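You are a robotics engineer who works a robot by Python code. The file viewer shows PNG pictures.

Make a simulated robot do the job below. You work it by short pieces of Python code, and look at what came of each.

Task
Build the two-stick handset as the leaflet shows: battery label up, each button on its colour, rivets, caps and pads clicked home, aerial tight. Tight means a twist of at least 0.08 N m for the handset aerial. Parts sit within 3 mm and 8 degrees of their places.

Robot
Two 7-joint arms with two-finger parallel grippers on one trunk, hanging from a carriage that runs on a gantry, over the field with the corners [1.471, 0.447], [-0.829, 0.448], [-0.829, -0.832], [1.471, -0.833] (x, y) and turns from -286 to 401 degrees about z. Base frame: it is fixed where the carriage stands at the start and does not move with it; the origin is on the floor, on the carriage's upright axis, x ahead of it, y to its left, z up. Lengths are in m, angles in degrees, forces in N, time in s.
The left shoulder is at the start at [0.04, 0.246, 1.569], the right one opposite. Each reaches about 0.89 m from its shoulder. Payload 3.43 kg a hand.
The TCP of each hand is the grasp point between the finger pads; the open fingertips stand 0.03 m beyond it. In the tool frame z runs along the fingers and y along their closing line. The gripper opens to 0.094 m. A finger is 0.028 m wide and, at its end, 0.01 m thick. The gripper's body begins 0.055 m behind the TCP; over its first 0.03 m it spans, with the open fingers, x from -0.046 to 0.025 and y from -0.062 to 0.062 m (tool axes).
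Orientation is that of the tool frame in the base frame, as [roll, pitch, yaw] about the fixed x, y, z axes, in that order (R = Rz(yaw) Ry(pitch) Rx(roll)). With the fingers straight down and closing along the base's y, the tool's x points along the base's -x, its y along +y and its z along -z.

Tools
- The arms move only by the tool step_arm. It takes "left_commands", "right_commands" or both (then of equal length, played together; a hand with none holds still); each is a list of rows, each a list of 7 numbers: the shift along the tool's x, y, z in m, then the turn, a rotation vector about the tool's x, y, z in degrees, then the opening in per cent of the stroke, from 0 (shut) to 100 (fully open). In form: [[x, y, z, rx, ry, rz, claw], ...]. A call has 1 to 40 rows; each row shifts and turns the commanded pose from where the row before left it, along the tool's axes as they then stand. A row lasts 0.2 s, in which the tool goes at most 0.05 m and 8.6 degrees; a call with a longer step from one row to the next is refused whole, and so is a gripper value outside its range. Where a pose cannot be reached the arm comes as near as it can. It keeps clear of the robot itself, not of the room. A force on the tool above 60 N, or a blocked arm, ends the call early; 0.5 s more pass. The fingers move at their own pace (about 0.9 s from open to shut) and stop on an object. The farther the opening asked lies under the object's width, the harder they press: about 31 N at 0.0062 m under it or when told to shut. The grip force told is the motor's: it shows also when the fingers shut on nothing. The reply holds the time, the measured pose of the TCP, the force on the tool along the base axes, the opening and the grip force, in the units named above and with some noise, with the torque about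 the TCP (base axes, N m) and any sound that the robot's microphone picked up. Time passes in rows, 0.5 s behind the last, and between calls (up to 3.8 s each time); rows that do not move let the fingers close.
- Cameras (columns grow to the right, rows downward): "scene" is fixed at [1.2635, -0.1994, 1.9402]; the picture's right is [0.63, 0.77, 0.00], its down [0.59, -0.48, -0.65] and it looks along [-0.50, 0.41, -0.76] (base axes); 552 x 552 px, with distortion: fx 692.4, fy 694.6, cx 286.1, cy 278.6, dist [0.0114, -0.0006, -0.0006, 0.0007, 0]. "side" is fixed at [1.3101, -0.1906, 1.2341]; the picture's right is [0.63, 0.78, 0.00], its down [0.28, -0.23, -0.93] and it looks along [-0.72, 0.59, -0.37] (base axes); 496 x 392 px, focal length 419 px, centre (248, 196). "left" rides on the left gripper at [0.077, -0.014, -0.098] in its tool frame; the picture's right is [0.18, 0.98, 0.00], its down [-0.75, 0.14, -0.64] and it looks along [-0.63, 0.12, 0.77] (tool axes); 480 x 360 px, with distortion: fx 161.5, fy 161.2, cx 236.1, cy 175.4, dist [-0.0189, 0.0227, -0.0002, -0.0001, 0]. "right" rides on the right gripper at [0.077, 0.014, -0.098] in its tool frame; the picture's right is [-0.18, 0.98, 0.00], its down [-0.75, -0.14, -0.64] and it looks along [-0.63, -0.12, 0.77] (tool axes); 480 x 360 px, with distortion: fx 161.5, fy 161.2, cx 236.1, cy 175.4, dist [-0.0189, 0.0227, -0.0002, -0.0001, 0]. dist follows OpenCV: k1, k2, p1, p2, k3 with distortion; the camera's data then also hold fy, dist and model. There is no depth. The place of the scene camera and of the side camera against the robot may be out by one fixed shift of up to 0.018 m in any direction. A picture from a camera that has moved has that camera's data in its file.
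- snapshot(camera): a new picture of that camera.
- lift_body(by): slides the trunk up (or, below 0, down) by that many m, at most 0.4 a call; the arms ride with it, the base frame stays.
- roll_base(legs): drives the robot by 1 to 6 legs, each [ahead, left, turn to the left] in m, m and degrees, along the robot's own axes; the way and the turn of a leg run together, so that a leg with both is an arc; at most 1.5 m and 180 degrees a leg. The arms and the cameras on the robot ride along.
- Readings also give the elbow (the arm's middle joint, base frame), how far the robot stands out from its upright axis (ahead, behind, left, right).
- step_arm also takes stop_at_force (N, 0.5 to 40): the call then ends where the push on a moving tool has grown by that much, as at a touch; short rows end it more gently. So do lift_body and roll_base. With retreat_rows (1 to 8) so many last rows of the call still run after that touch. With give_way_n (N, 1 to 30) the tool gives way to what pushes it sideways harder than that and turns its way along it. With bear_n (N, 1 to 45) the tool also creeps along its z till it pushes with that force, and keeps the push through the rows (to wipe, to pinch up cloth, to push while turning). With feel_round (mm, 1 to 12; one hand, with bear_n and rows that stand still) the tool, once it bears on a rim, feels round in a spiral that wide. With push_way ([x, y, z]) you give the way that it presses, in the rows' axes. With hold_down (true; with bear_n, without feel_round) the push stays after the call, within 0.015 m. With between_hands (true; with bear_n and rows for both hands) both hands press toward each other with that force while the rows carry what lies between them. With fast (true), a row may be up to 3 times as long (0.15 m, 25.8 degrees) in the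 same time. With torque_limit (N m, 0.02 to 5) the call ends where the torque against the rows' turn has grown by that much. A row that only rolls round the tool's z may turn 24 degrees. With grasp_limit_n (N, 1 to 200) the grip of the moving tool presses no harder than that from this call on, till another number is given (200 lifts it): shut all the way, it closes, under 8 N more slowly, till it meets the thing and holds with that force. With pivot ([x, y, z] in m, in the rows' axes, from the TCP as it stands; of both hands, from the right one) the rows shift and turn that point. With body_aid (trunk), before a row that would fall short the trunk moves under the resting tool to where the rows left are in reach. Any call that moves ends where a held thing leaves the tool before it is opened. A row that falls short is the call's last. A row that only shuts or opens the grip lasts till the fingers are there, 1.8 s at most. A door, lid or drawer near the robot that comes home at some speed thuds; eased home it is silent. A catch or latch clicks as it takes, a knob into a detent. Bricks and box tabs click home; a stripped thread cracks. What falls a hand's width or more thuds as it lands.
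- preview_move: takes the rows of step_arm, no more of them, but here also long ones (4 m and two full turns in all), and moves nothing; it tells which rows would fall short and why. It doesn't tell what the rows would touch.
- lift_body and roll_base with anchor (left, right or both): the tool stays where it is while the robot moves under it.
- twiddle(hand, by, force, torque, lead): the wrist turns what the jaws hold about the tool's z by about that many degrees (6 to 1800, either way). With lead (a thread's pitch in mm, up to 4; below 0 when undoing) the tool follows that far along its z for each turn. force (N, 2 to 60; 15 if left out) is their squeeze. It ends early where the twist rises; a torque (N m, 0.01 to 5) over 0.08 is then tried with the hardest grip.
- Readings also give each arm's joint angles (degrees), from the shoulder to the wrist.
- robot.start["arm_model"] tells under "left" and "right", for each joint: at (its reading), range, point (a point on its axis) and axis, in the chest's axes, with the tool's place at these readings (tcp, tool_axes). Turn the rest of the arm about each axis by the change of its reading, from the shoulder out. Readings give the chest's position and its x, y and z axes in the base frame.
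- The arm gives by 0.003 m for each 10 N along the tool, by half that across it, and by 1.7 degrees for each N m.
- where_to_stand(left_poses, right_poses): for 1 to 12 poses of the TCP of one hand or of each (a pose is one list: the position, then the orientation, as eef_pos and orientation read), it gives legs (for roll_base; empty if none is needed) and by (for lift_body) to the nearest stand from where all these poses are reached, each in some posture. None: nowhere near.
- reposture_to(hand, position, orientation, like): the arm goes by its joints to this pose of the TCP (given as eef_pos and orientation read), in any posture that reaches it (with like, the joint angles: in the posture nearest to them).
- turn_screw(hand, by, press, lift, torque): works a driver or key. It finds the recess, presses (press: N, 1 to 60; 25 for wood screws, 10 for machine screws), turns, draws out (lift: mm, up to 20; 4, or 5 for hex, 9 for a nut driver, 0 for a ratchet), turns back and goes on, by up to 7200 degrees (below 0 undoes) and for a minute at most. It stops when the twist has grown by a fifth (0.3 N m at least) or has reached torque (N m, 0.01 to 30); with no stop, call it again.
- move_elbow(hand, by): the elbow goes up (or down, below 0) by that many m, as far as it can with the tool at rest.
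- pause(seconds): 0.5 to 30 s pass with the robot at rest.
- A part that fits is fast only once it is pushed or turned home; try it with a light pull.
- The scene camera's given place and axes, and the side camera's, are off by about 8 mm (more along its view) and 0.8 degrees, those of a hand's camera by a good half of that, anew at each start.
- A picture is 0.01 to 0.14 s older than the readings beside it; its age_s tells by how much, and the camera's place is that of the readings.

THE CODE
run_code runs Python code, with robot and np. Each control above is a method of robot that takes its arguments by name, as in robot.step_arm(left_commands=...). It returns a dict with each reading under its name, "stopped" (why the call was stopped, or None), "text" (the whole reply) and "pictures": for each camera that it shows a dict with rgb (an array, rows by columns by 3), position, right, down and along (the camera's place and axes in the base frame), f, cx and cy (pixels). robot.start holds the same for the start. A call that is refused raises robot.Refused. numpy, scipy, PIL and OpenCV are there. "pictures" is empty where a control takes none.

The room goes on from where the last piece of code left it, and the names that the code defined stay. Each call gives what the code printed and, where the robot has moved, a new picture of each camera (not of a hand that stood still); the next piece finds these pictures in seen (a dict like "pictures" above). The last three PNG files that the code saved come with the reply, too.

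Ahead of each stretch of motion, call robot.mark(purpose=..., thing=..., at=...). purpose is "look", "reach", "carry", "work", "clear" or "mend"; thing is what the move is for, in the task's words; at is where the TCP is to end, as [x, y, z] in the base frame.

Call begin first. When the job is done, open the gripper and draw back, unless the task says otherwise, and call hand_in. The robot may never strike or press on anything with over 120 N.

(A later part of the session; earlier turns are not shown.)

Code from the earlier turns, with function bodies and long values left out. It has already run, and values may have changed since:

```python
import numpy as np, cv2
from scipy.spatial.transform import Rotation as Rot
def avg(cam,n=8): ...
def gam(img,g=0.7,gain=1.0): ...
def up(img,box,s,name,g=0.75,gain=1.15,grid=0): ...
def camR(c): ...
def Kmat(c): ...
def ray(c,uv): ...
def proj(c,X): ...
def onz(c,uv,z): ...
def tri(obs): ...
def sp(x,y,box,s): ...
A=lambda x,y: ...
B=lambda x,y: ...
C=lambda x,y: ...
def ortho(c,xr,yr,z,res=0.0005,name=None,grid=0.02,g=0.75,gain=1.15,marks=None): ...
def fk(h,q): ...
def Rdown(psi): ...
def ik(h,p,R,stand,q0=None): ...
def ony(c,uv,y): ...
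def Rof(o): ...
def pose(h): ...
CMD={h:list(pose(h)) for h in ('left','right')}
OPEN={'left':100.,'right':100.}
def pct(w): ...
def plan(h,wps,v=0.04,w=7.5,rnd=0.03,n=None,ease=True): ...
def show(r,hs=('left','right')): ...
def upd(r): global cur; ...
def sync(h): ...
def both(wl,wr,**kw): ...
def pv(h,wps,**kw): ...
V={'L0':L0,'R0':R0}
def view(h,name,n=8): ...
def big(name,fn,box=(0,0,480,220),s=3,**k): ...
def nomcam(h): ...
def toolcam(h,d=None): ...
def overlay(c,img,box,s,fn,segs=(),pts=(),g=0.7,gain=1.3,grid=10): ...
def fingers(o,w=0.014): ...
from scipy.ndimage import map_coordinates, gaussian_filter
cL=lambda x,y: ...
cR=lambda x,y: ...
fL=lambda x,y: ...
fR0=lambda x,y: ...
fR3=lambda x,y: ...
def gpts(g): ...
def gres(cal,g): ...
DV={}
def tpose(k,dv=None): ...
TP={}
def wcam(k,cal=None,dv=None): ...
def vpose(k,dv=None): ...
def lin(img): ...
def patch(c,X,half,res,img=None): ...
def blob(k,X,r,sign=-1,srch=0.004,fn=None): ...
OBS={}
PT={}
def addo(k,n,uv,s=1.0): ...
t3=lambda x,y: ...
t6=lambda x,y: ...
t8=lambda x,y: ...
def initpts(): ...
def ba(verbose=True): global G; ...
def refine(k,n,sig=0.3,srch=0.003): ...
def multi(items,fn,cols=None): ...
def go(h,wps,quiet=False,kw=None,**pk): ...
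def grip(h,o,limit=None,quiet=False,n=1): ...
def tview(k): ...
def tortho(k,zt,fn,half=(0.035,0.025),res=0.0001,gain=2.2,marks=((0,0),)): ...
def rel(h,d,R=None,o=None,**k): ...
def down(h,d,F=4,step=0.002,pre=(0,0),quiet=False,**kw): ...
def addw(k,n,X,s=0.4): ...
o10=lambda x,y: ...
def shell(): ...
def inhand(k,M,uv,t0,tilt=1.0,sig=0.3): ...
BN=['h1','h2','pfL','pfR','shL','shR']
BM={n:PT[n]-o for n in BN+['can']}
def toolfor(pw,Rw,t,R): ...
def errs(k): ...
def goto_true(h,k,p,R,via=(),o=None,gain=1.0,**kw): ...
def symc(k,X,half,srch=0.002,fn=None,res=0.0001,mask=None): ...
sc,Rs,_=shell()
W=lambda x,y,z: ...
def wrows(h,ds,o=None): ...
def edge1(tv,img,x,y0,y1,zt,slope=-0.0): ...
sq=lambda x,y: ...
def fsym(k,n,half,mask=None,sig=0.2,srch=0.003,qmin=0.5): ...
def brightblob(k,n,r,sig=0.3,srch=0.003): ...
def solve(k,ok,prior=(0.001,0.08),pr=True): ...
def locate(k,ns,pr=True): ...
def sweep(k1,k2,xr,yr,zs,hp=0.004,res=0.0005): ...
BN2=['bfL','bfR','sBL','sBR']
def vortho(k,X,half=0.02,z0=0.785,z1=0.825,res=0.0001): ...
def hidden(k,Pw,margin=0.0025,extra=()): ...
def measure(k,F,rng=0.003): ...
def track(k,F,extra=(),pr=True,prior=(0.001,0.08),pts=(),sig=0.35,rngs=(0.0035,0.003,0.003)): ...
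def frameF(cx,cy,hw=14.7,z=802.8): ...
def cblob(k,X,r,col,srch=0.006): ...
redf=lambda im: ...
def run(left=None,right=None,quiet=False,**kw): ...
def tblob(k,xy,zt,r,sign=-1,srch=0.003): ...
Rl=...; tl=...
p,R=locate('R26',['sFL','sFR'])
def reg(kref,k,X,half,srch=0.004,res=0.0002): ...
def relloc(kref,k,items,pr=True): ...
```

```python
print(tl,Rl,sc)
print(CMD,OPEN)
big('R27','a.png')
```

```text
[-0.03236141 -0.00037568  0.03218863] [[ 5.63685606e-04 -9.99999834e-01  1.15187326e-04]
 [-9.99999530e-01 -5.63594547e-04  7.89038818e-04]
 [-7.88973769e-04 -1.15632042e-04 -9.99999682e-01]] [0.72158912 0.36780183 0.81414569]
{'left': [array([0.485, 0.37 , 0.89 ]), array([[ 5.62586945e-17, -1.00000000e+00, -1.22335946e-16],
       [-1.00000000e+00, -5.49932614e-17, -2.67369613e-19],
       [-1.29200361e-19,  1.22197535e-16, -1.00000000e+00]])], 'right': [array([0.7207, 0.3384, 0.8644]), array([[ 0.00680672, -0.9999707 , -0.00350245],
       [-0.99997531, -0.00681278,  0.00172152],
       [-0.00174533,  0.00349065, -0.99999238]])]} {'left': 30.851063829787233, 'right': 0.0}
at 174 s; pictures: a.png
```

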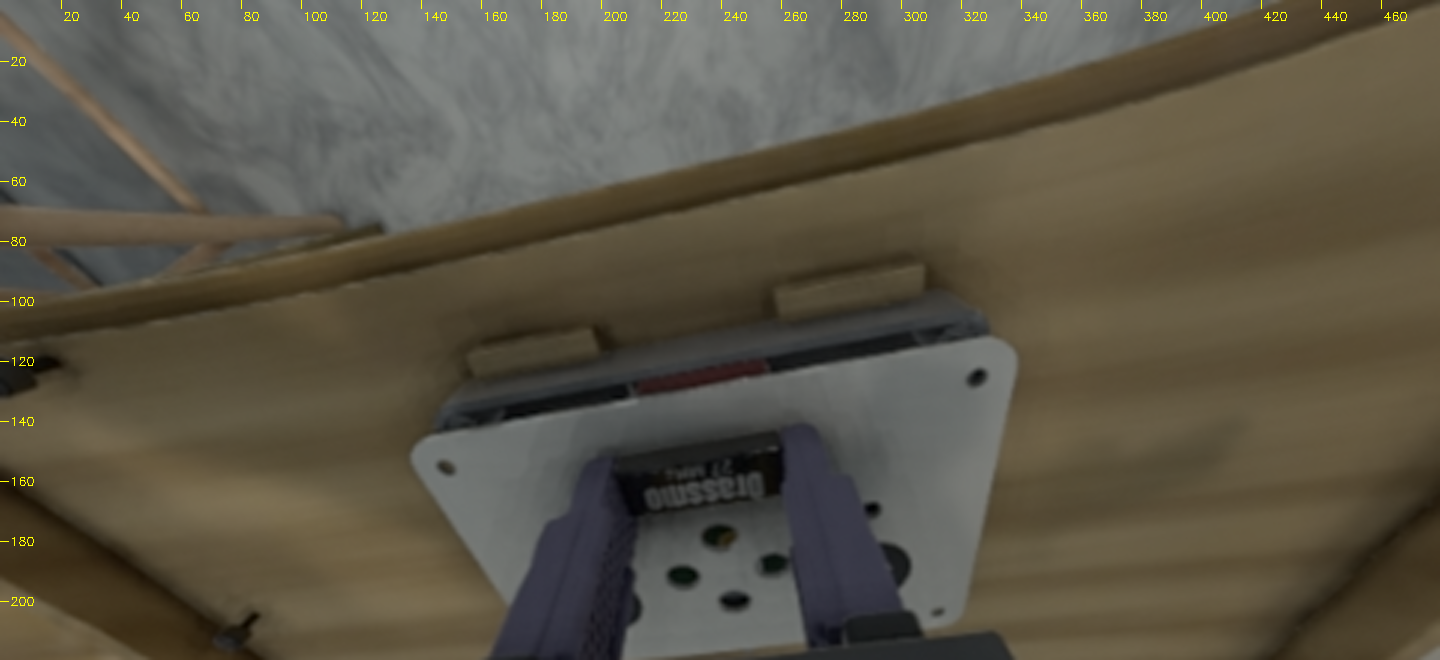

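```python
items={'j%d'%i:((x,0.300,0.7975),0.006) for i,x in enumerate((0.647,0.692,0.7525,0.798))}
p,R=relloc('R26','R27',items)
print('lid centre - sc',np.round((p+R@tl-sc)*1000,2),'lid yaw',np.degrees(np.arctan2((R@Rl)[1,0],(R@Rl)[0,0])), 'tilt',np.degrees((R@Rl)[:2,2]))
p6,R6=vpose('R26');print('R26',np.round((p6+R6@tl-sc)*1000,2))
view('left','L42'); view('side','D9') if False else None
big('L42','b.png',box=(0,0,480,360),s=2)
multi([('R27',(0.62,0.83),(0.285,0.44),float((p+R@tl)[2]),0.0002,dict(marks=[W(x,y,0) for x,y in((80,-50),(-80,-50),(80,50),(52.3,-8),(52.3,22.2))]))],'a.png')
```

```text
R27 {'j0': [-0.06, 0.05], 'j1': [0.17, 0.03], 'j2': [-0.26, 0.09], 'j3': [0.04, -0.75]} dv [ 1.4  -2.36 -0.22] [-0.01  0.   -0.03]
  true [721.91 335.88 864.73] tip [721.89 335.88 834.73] psi -89.73 true-cmd [ 1.21 -2.52  0.33]
lid centre - sc [ 0.52  0.44 18.39] lid yaw 0.2354839589639412 tilt [ 0.00110842 -0.00402096]
R26 [ 1.23 -1.95 36.51]
at 174 s; pictures: b.png, a.png
```

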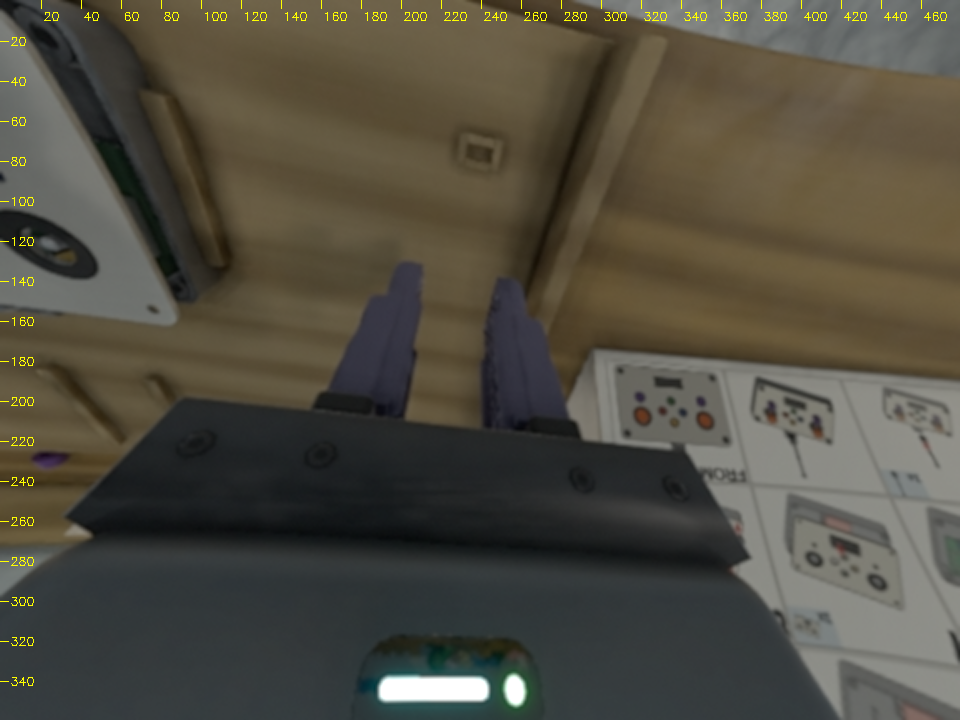

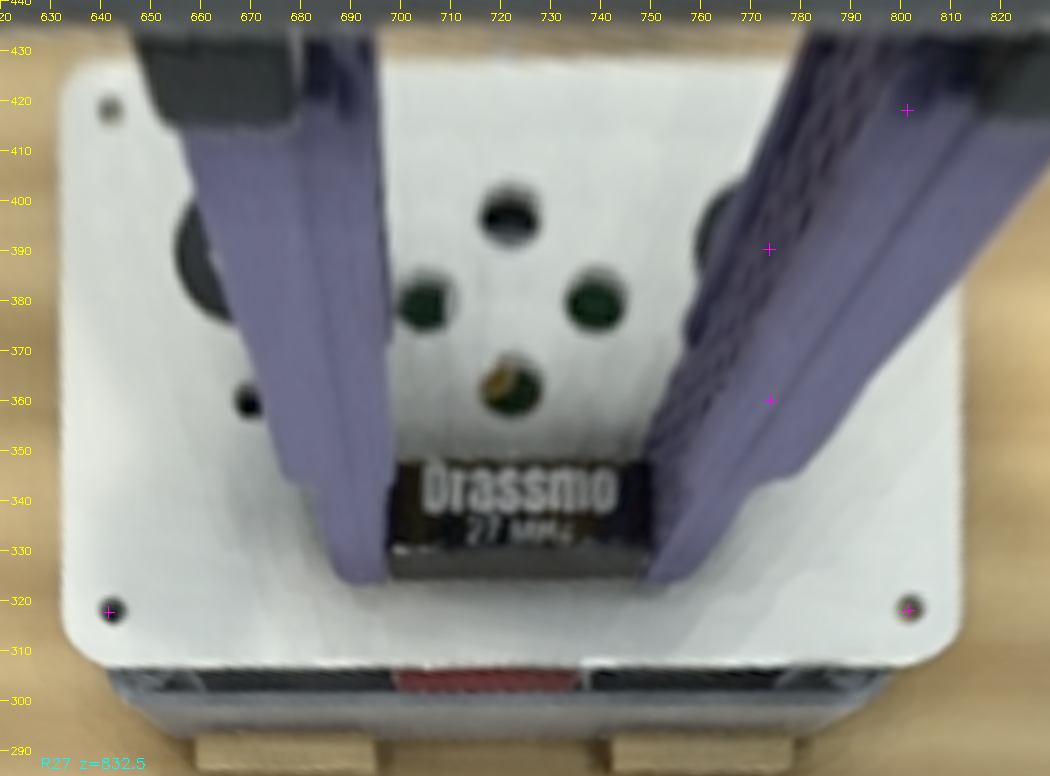

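```python
robot.mark(purpose='carry',thing='lid',at=[0.7205,0.338,0.849])
r=down('right',0.017,F=6,step=0.002,pre=(-0.0007,-0.0003))
view('right','R28')
p,R=relloc('R27','R28',items)
print('lid centre - sc',np.round((p+R@tl-sc)*1000,2))
big('R28','a.png')
```

```text
t 175.9 stopped stopped in row 6 (right hand): the force on the tool changed by as much as was asked; the commanded pose now lies on the row's line, as far along as the tool got
right pos [0.7213, 0.3379, 0.8583] ori [180.0, 0.1, -89.7] F [-0.2, -0.2, -0.1] M [0.0, -0.02, -0.03] open 0.049 gf 31.0 q [-19.6, 19.8, -47.4, 113.6, 25.4, -85.6, 24.6]
  > right joints allow a turn about the tool's z of: [200.0, -290.0]
  > stopped in row 6 (right hand): the force on the tool changed by as much as was asked; the commanded pose now lies on the row's line, as far along as the tool got
  meas-cmd mm [0. 0. 0.] deg [ 0.   -0.2  -0.09]
R28 {'j0': [0.02, -0.09], 'j1': [-0.08, -0.1], 'j2': [-0.11, 0.2], 'j3': [0.13, -0.04]} dv [ 0.63 -3.16 -0.56] [-0.   -0.    0.04]
  true [721.49 334.75 857.94] tip [721.45 334.79 827.94] psi -89.73 true-cmd [ 0.19 -3.15 -0.36]
lid centre - sc [ 0.08 -0.65 11.65]
at 176 s; pictures: scene, right, side, a.png
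```

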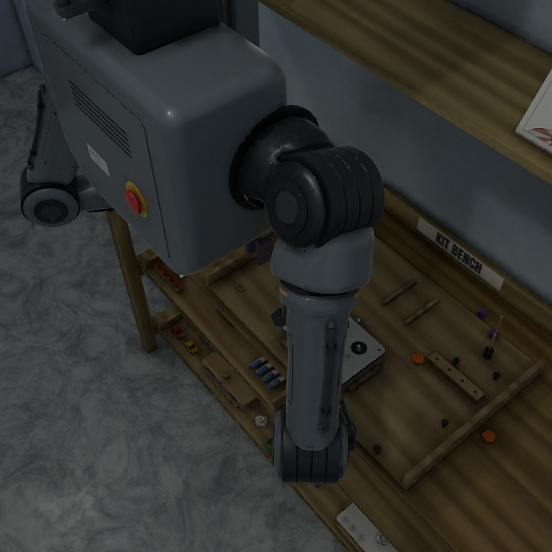

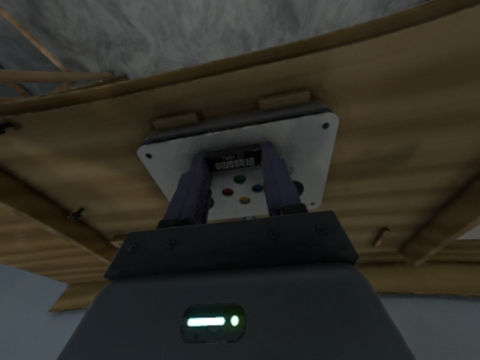

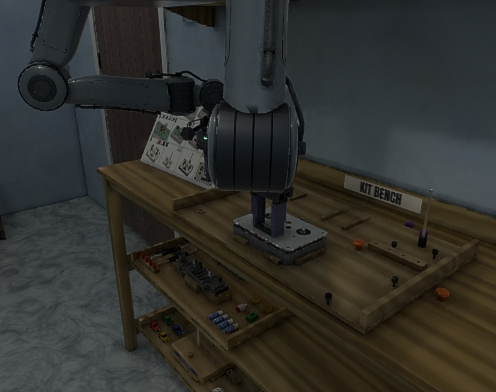

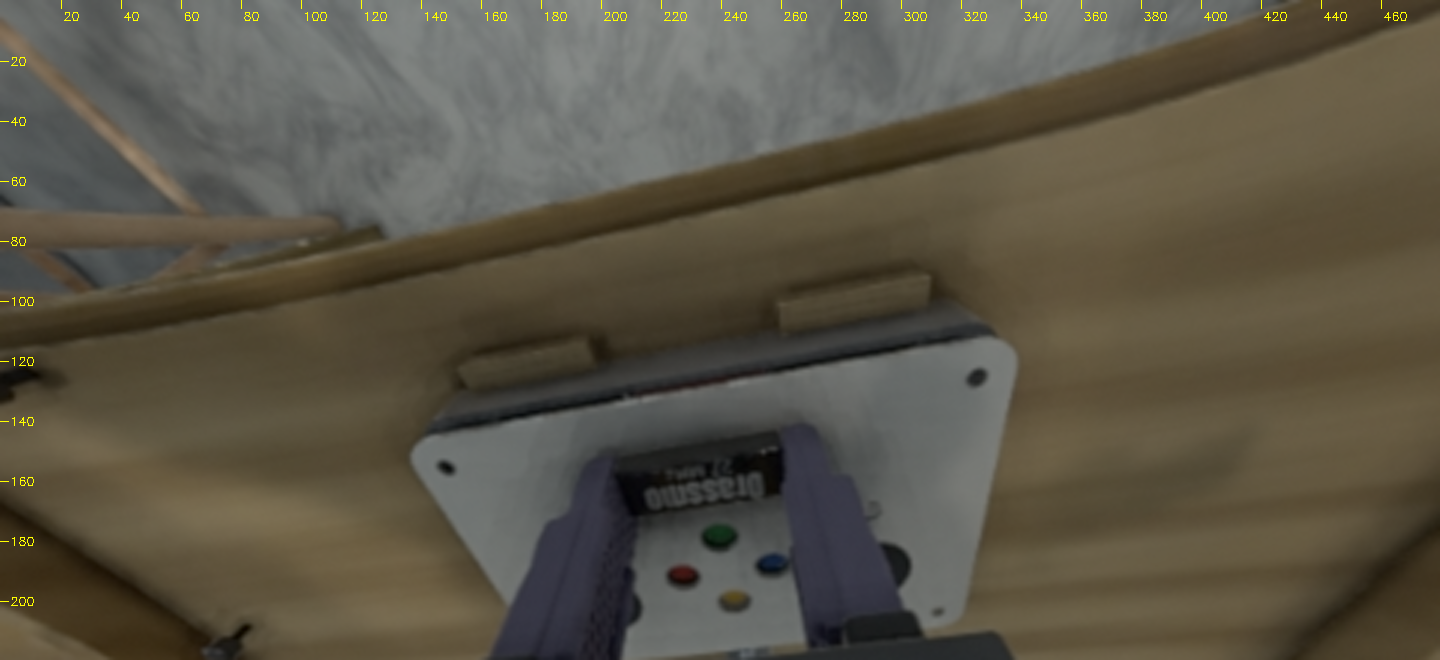

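```python
view('left','L43')
zl=float((p+R@tl)[2])
multi([('R28',(0.695,0.75),(0.348,0.41),zl,0.00008,dict()),('R28',(0.655,0.70),(0.345,0.407),zl,0.00008,dict())],'a.png')
big('L43','b.png',box=(0,0,140,180),s=6)
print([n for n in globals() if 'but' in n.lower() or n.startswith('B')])
```

```text
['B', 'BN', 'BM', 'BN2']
at 176 s; pictures: a.png, b.png
```

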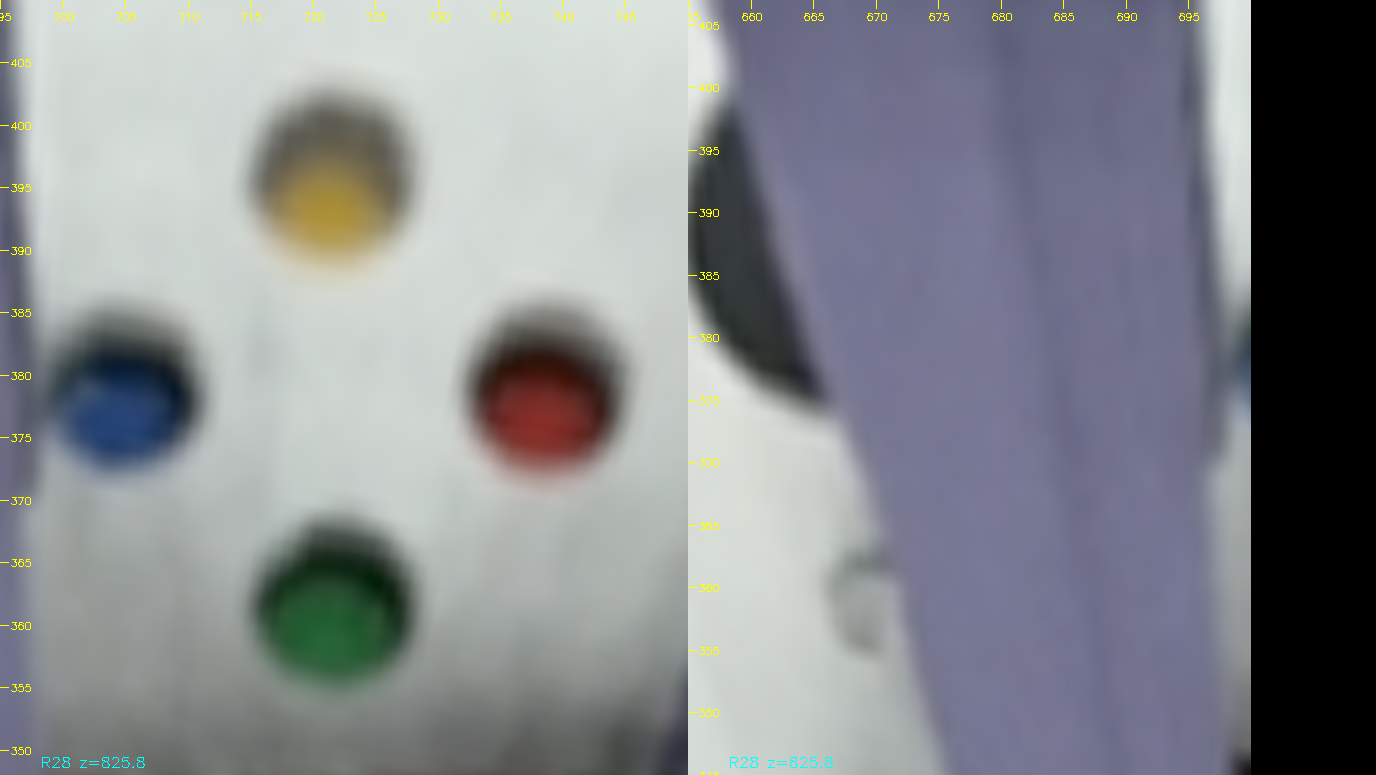

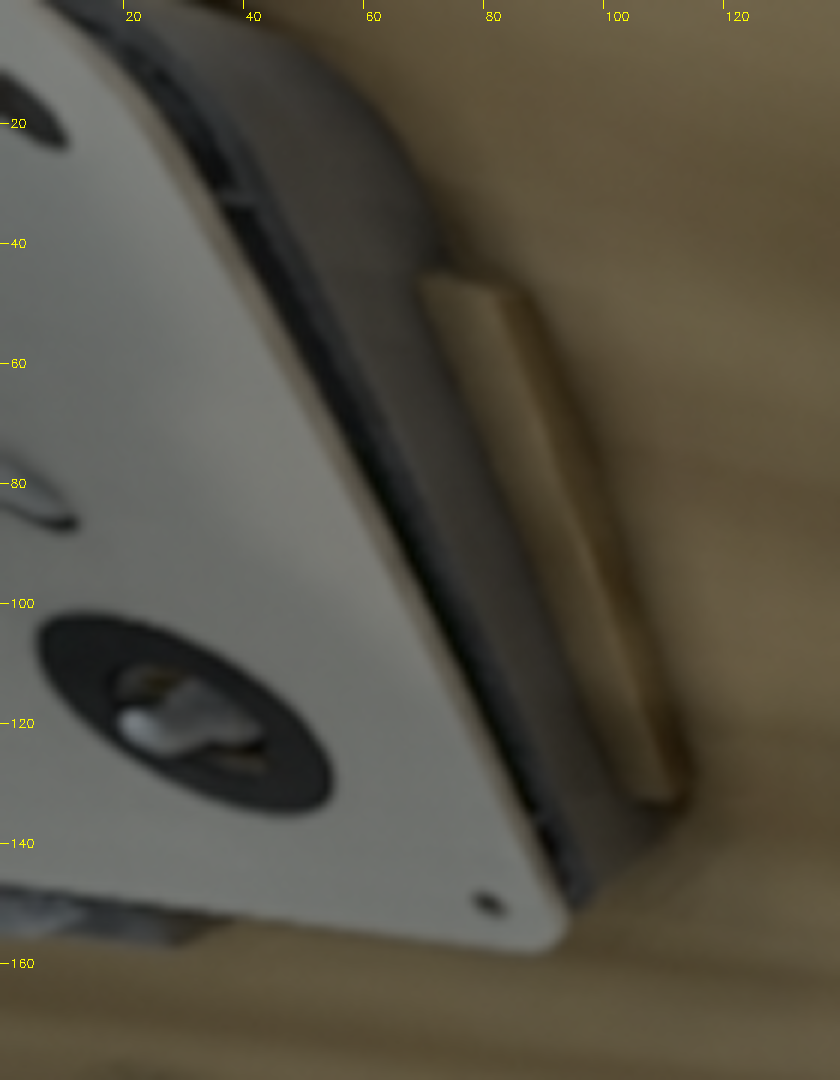

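```python
rows=wrows('right',[(-0.0002,0.0008,0.0003)]+[(0,0,-0.002)]*5+[(0,0,-0.001)])
r=run(right=rows,stop_at_force=7)
view('right','R29')
p,R=relloc('R27','R29',items)
print('lid centre - sc',np.round((p+R@tl-sc)*1000,2))
view('left','L44')
big('R29','a.png'); big('L44','b.png',box=(0,0,140,180),s=5)
```

```text
t 177.2 stopped stopped in row 4 (right hand): the force on the tool changed by as much as was asked; the commanded pose now lies on the row's line, as far along as the tool got
right pos [0.7199, 0.338, 0.8579] ori [180.0, 0.0, -89.8] F [-0.1, -1.0, 0.7] M [-0.04, -0.03, -0.08] open 0.049 gf 31.0 q [-19.4, 19.6, -47.5, 113.5, 25.4, -85.7, 24.7]
  > right joints allow a turn about the tool's z of: [200.0, -290.0]
  > stopped in row 4 (right hand): the force on the tool changed by as much as was asked; the commanded pose now lies on the row's line, as far along as the tool got
  meas-cmd mm [0. 0. 0.] deg [-0.1  -0.2  -0.19]
R29 {'j0': [-0.18, -0.03], 'j1': [0.15, -0.38], 'j2': [-0.01, 0.19], 'j3': [-0.02, 0.06]} dv [ 0.97 -2.27 -0.67] [-0.   -0.03  0.03]
  true [720.26 334.95 857.82] tip [720.23 334.95 827.82] psi -89.84 true-cmd [ 0.36 -3.05 -0.08]
lid centre - sc [-1.08 -0.49 11.49]
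at 177 s; pictures: scene, side, a.png, b.png
```

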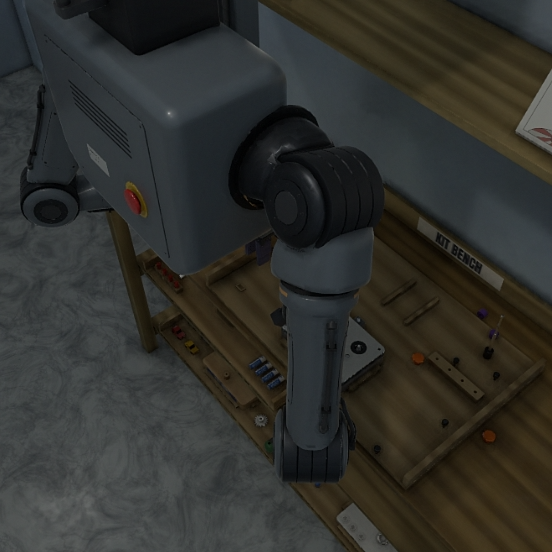

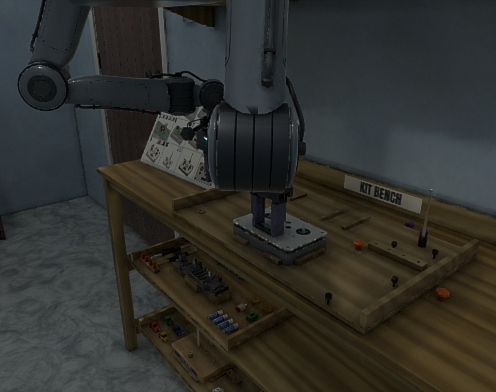

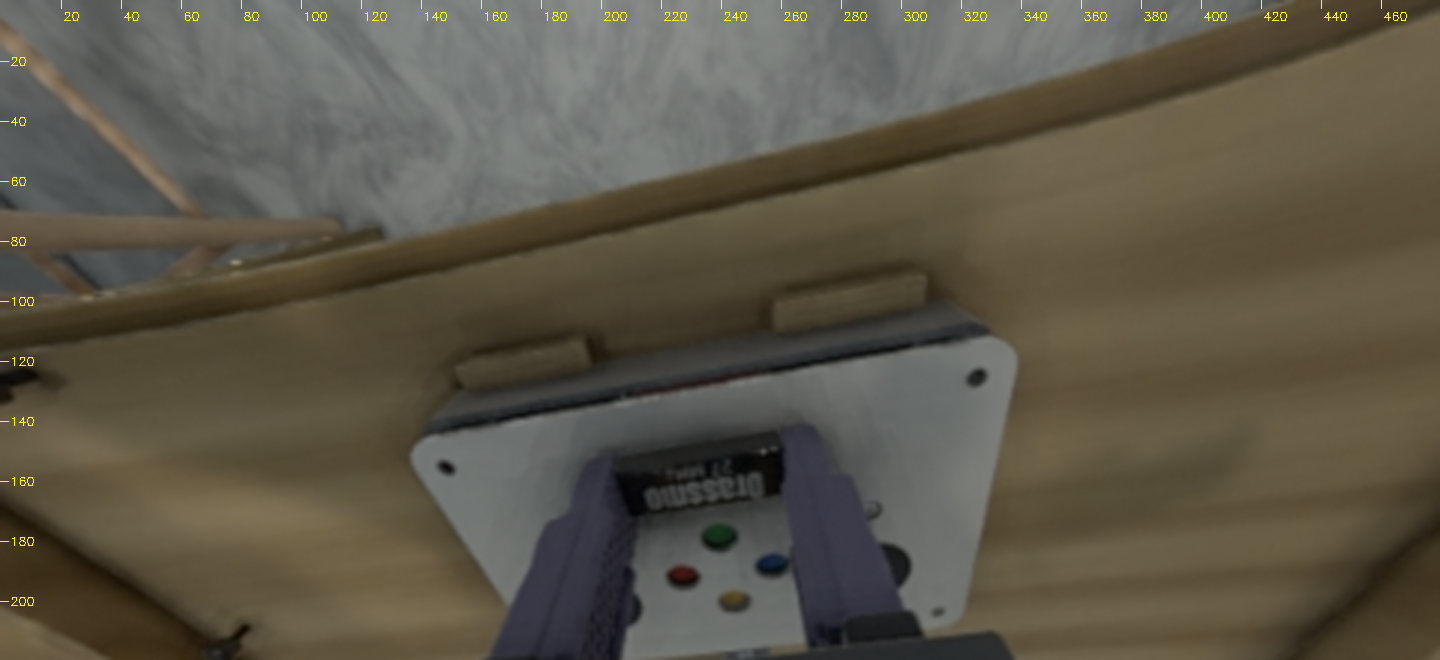

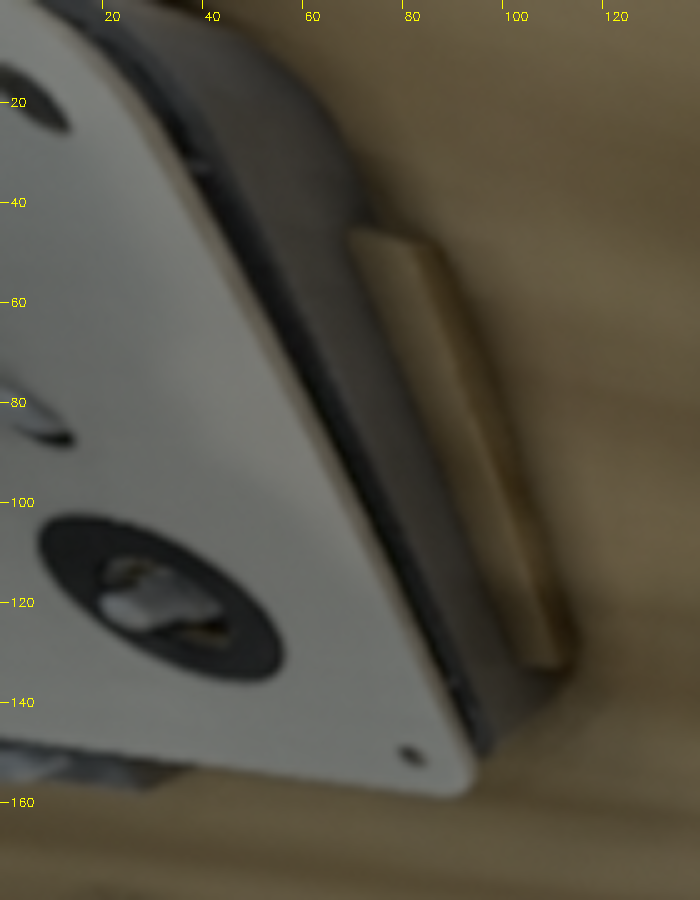

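```python
print(B,BN,BM,BN2)
print({k:np.round((v-sc)*1000,1) for k,v in PT.items()})
print([k for k in V if k[0] in 'RL'][-30:])
multi([('R28',(0.695,0.75),(0.348,0.41),0.823,0.00008,dict()),('R29',(0.695,0.75),(0.348,0.41),0.823,0.00008,dict())],'a.png')
```

```text
<function <lambda> at 0x7f710eeab2e0> ['h1', 'h2', 'pfL', 'pfR', 'shL', 'shR'] {'h1': array([-0.02588962, -0.00906844,  0.        ]), 'h2': array([ 6.56056075e-02,  4.48742573e-02, -6.81917902e-06]), 'pfL': array([-0.05234335,  0.02220876,  0.0022528 ]), 'pfR': array([0.05234335, 0.02219124, 0.0022486 ]), 'shL': array([-0.05234357, -0.00808979,  0.02586738]), 'shR': array([ 0.05235679, -0.00803289,  0.0258718 ]), 'can': array([0.00034558, 0.04435882, 0.01310998])} ['bfL', 'bfR', 'sBL', 'sBR']
{'lsL': array([-32.4, 197.3, -13. ]), 'sFR': array([ 80.1, -50. ,  -0.1]), 'hold': array([-239.8,  -46. ,  -21.8]), 'lBL': array([-60.3, 255.5, -12.9]), 'b2': array([-341.2,  -38. ,  -19.7]), 'sFL': array([-79.9, -50.2,   0.1]), 'lBR': array([100.1, 255.4, -12.9]), 'lgL': array([-31.5, 226. , -12.7]), 'k1': array([157.2, 135.7, -10. ]), 'lsR': array([ 72.3, 196.9, -12.9]), 'b3': array([-351.7,    5.5,  -19.7]), 'pfL': array([-242.6,  219.7,  -11.4]), 'k4': array([253.4, 135.8, -10. ]), 'sBR': array([80.1, 50.3, -0. ]), 'pfR': array([-137.9,  219.7,  -11.4]), 'lgR': array([ 72. , 227.5, -12.9]), 'stud': array([-0.3, 71.8,  5.8]), 'lFR': array([100.1, 155.5, -12.8]), 'b1': array([-314.3,  -30.6,  -19.7]), 'lFL': array([-59.9, 154.9, -12.8]), 'sBL': array([-80.2,  49.8,   0. ]), 'shR': array([-137.9,  189.4,   12.2]), 'h2': array([-124.6,  242.3,  -13.6]), 'h1': array([-216.1,  188.4,  -13.6]), 'can': array([-189.9,  241.8,   -0.5]), 'shL': array([-242.6,  189.4,   12.2]), 'bfL': array([-52.3,  22.1, -11.3]), 'bfR': array([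 52.2,  22.2, -11.3]), 'bsL': array([-52.3,  -8.1,  12.3]), 'bsR': array([52.2, -7.9, 12.3]), 'j0': array([-74.6, -67.8, -16.6]), 'j1': array([-29.6, -67.8, -16.6]), 'j2': array([ 30.9, -67.8, -16.6]), 'j3': array([ 76.4, -67.8, -16.6])}
['R15', 'R16', 'R17', 'R18', 'R19', 'R20', 'R21', 'R22', 'R23', 'L30', 'L31', 'L32', 'L33', 'L34', 'L35', 'L36', 'L37', 'L38', 'L39', 'R24', 'L40', 'R25', 'R26', 'L41', 'R27', 'L42', 'R28', 'L43', 'R29', 'L44']
at 177 s; pictures: a.png
```

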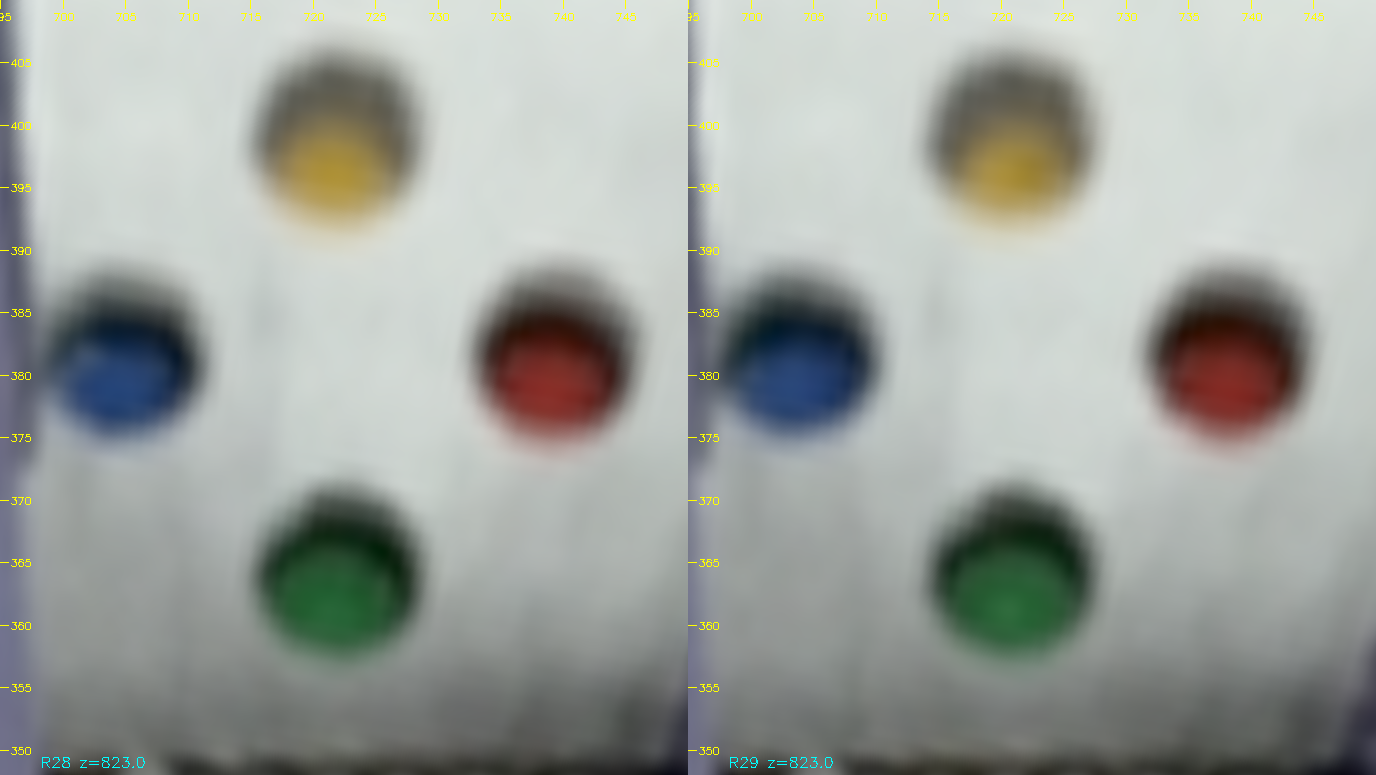

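```python
for k in ['L33','L34','L35','L36','L37','L38','L39','L40','R24','R25','L41']:
    print(k,np.round(vpose(k)[0]*1000,1),np.round(wcam(k)['position']*1000,1),k in DV)
mk=[W(0,-5.5,0),W(0,28.5,0),W(-17,11.5,0),W(17,11.5,0)]
multi([(k,(0.69,0.755),(0.345,0.415),0.823,0.00016,dict(marks=mk)) for k in ['L33','L34','L35','L38','L39','R28']],'a.png',cols=3)
```

```text
L33 [668.6 390.6 838.9] [675.  317.9 929.9] True
L34 [669.4 389.8 839.1] [675.8 317.3 930.2] True
L35 [668.7 391.1 835.7] [674.5 318.2 926.4] True
L36 [642.1 670.3 848.1] [648.7 598.1 939.4] True
L37 [642.2 670.  813.6] [648.9 597.8 904.9] True
L38 [774.2 390.7 844.7] [780.8 318.6 936.1] True
L39 [774.  392.3 835.9] [780.7 320.4 927.4] True
L40 [484.7 368.3 891.3] [491.  296.3 982.8] True
R24 [741.5 541.3 857.6] [723.1 457.9 954.3] True
R25 [740.9 540.6 834. ] [722.6 457.  930.5] True
L41 [484.7 368.3 891.3] [491.  296.3 982.8] True
at 177 s; pictures: a.png
```

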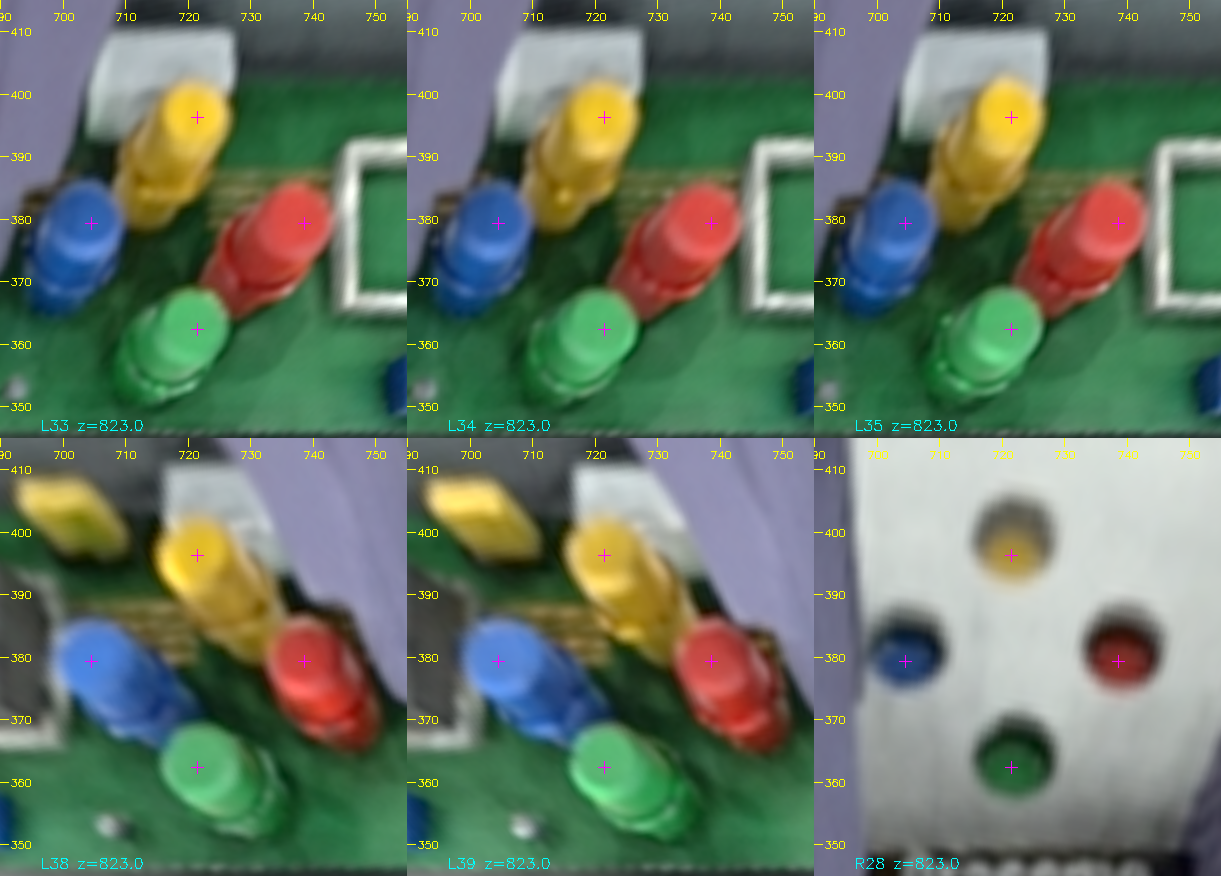

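```python
robot.mark(purpose='work',thing='lid',at=[0.7205,0.338,0.849])
r=run(right=[[0]*7]*3,bear_n=6,feel_round=2)
print(r['text'][-700:])
view('right','R30')
p,R=relloc('R27','R30',items)
print('lid centre - sc',np.round((p+R@tl-sc)*1000,2))
view('left','L45')
big('R30','a.png'); big('L45','b.png',box=(0,0,140,180),s=5)
```

```text
t 194.1 stopped None
right pos [0.7194, 0.3352, 0.8576] ori [179.8, 0.3, -90.0] F [0.2, -0.2, 7.1] M [0.17, -0.1, -0.02] open 0.049 gf 30.8 q [-19.7, 20.0, -47.7, 113.7, 25.4, -85.2, 25.2]
  > right joints allow a turn about the tool's z of: [200.0, -290.0]
  > the right tool went since the first touch: [0.0006, -0.0019, -0.0005]
  meas-cmd mm [0. 0. 0.] deg [ 0.2   0.   -0.39]
 0.8576]
right_orientation: [179.8, 0.3, -90.0]
right_contact_force: [0.2, -0.2, 7.1]
right_mean force: [1.38, -1.43, 5.22]
right_moment: [0.17, -0.1, -0.02]
right_opening: 0.049
right_gripper_force: 30.8
right_joint angles: [-19.7, 20.0, -47.7, 113.7, 25.4, -85.2, 25.2]
right_elbow: [0.9716, 0.0881, 1.1056]
right joints allow a turn about the tool's z of: [200.0, -290.0]
the right tool went since the first touch: [0.0006, -0.0019, -0.0005]
trunk travel left (down, up): [-0.573, 0.208]
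robot x, y, heading: [0.6308, 0.1373, 90.0]
stands out: [0.284, 0.168, 0.376, 0.417]
chest position: [0.6314, 0.1384, 1.4195]
chest axes: [[0.004, 1.0, 0.0003], [-1.0, 0.004, -0.0002], [-0.0002, -0.0003, 1.0]]
R30 {'j0': [-0.08, 0.07], 'j1': [0.14, -0.31], 'j2': [-0.12, 0.08], 'j3': [0.0, 0.04]} dv [ 1.06 -1.95 -0.02] [-0.01 -0.02  0.01]
  true [721.03 332.5  857.46] tip [720.95 332.65 827.47] psi -90.09 true-cmd [ 1.63 -2.7  -0.14]
lid centre - sc [-0.22 -2.78 11.3 ]
at 194 s; pictures: scene, side, a.png, b.png
```

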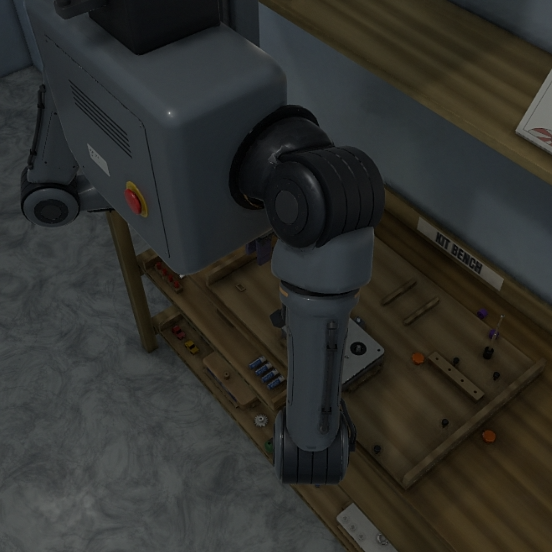

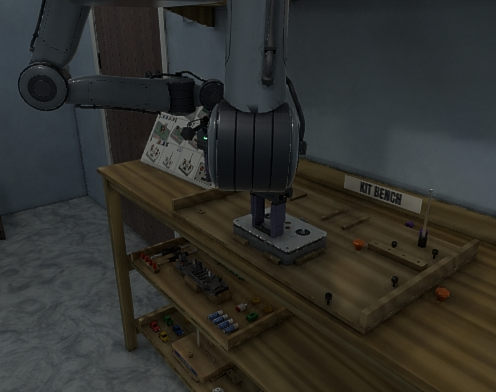

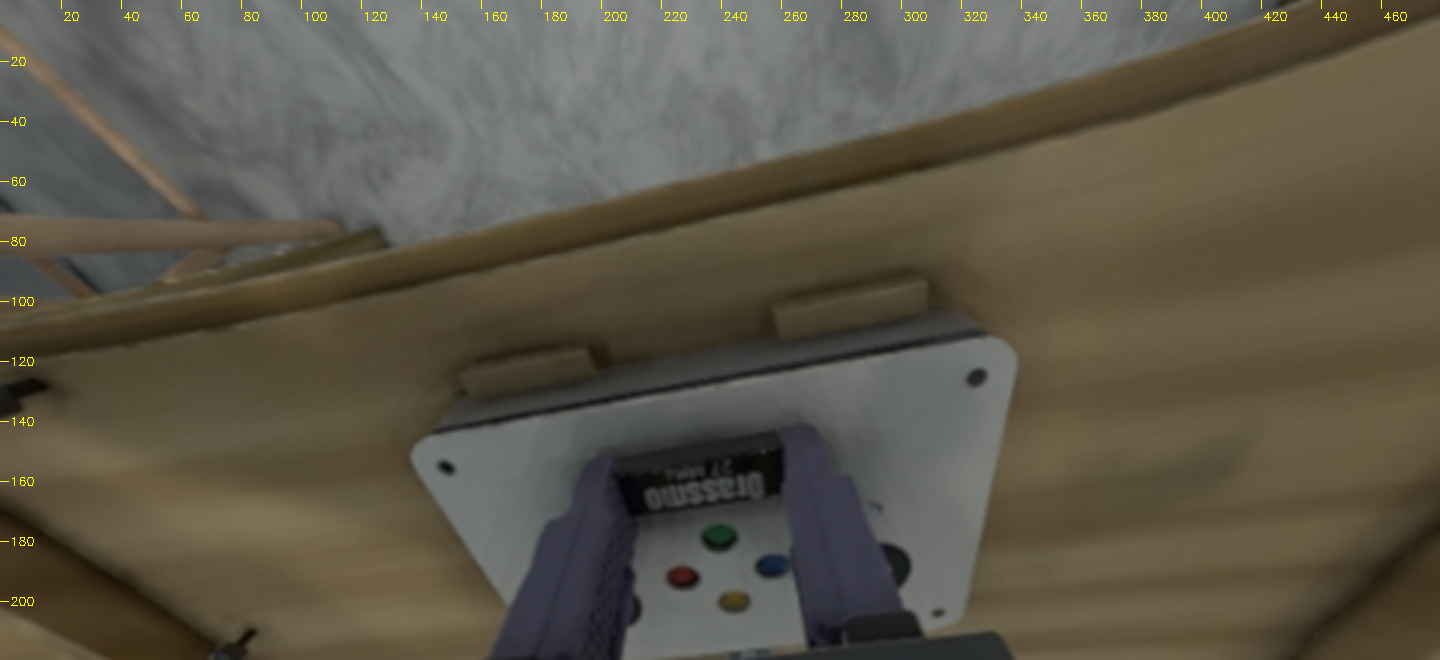

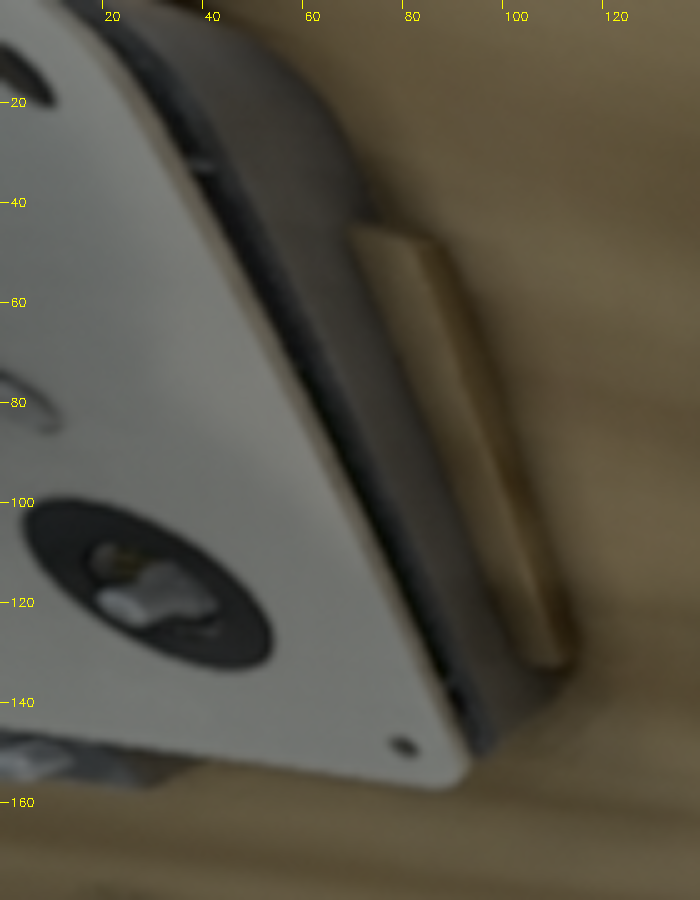

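```python
for k in ['L42','L43','L44','L45']:
    TP[k]=TP['L41']; DV[k]=DV['L41']
multi([(k,(0.615,0.70),(0.335,0.435),0.8256,0.00018,dict(marks=[W(-52.3,-8,0),W(-52.3,22.2,0),W(-80,50,0)])) for k in ['L43','L44','L45']]+[(k,(0.655,0.755),(0.345,0.415),0.8256,0.0002,dict(marks=[W(-52.3,-8,0)]+mk)) for k in ['R28','R29','R30']],'a.png',cols=3)
big('L40','b.png',box=(0,0,140,180),s=5)
```

```text
at 194 s; pictures: a.png, b.png
```

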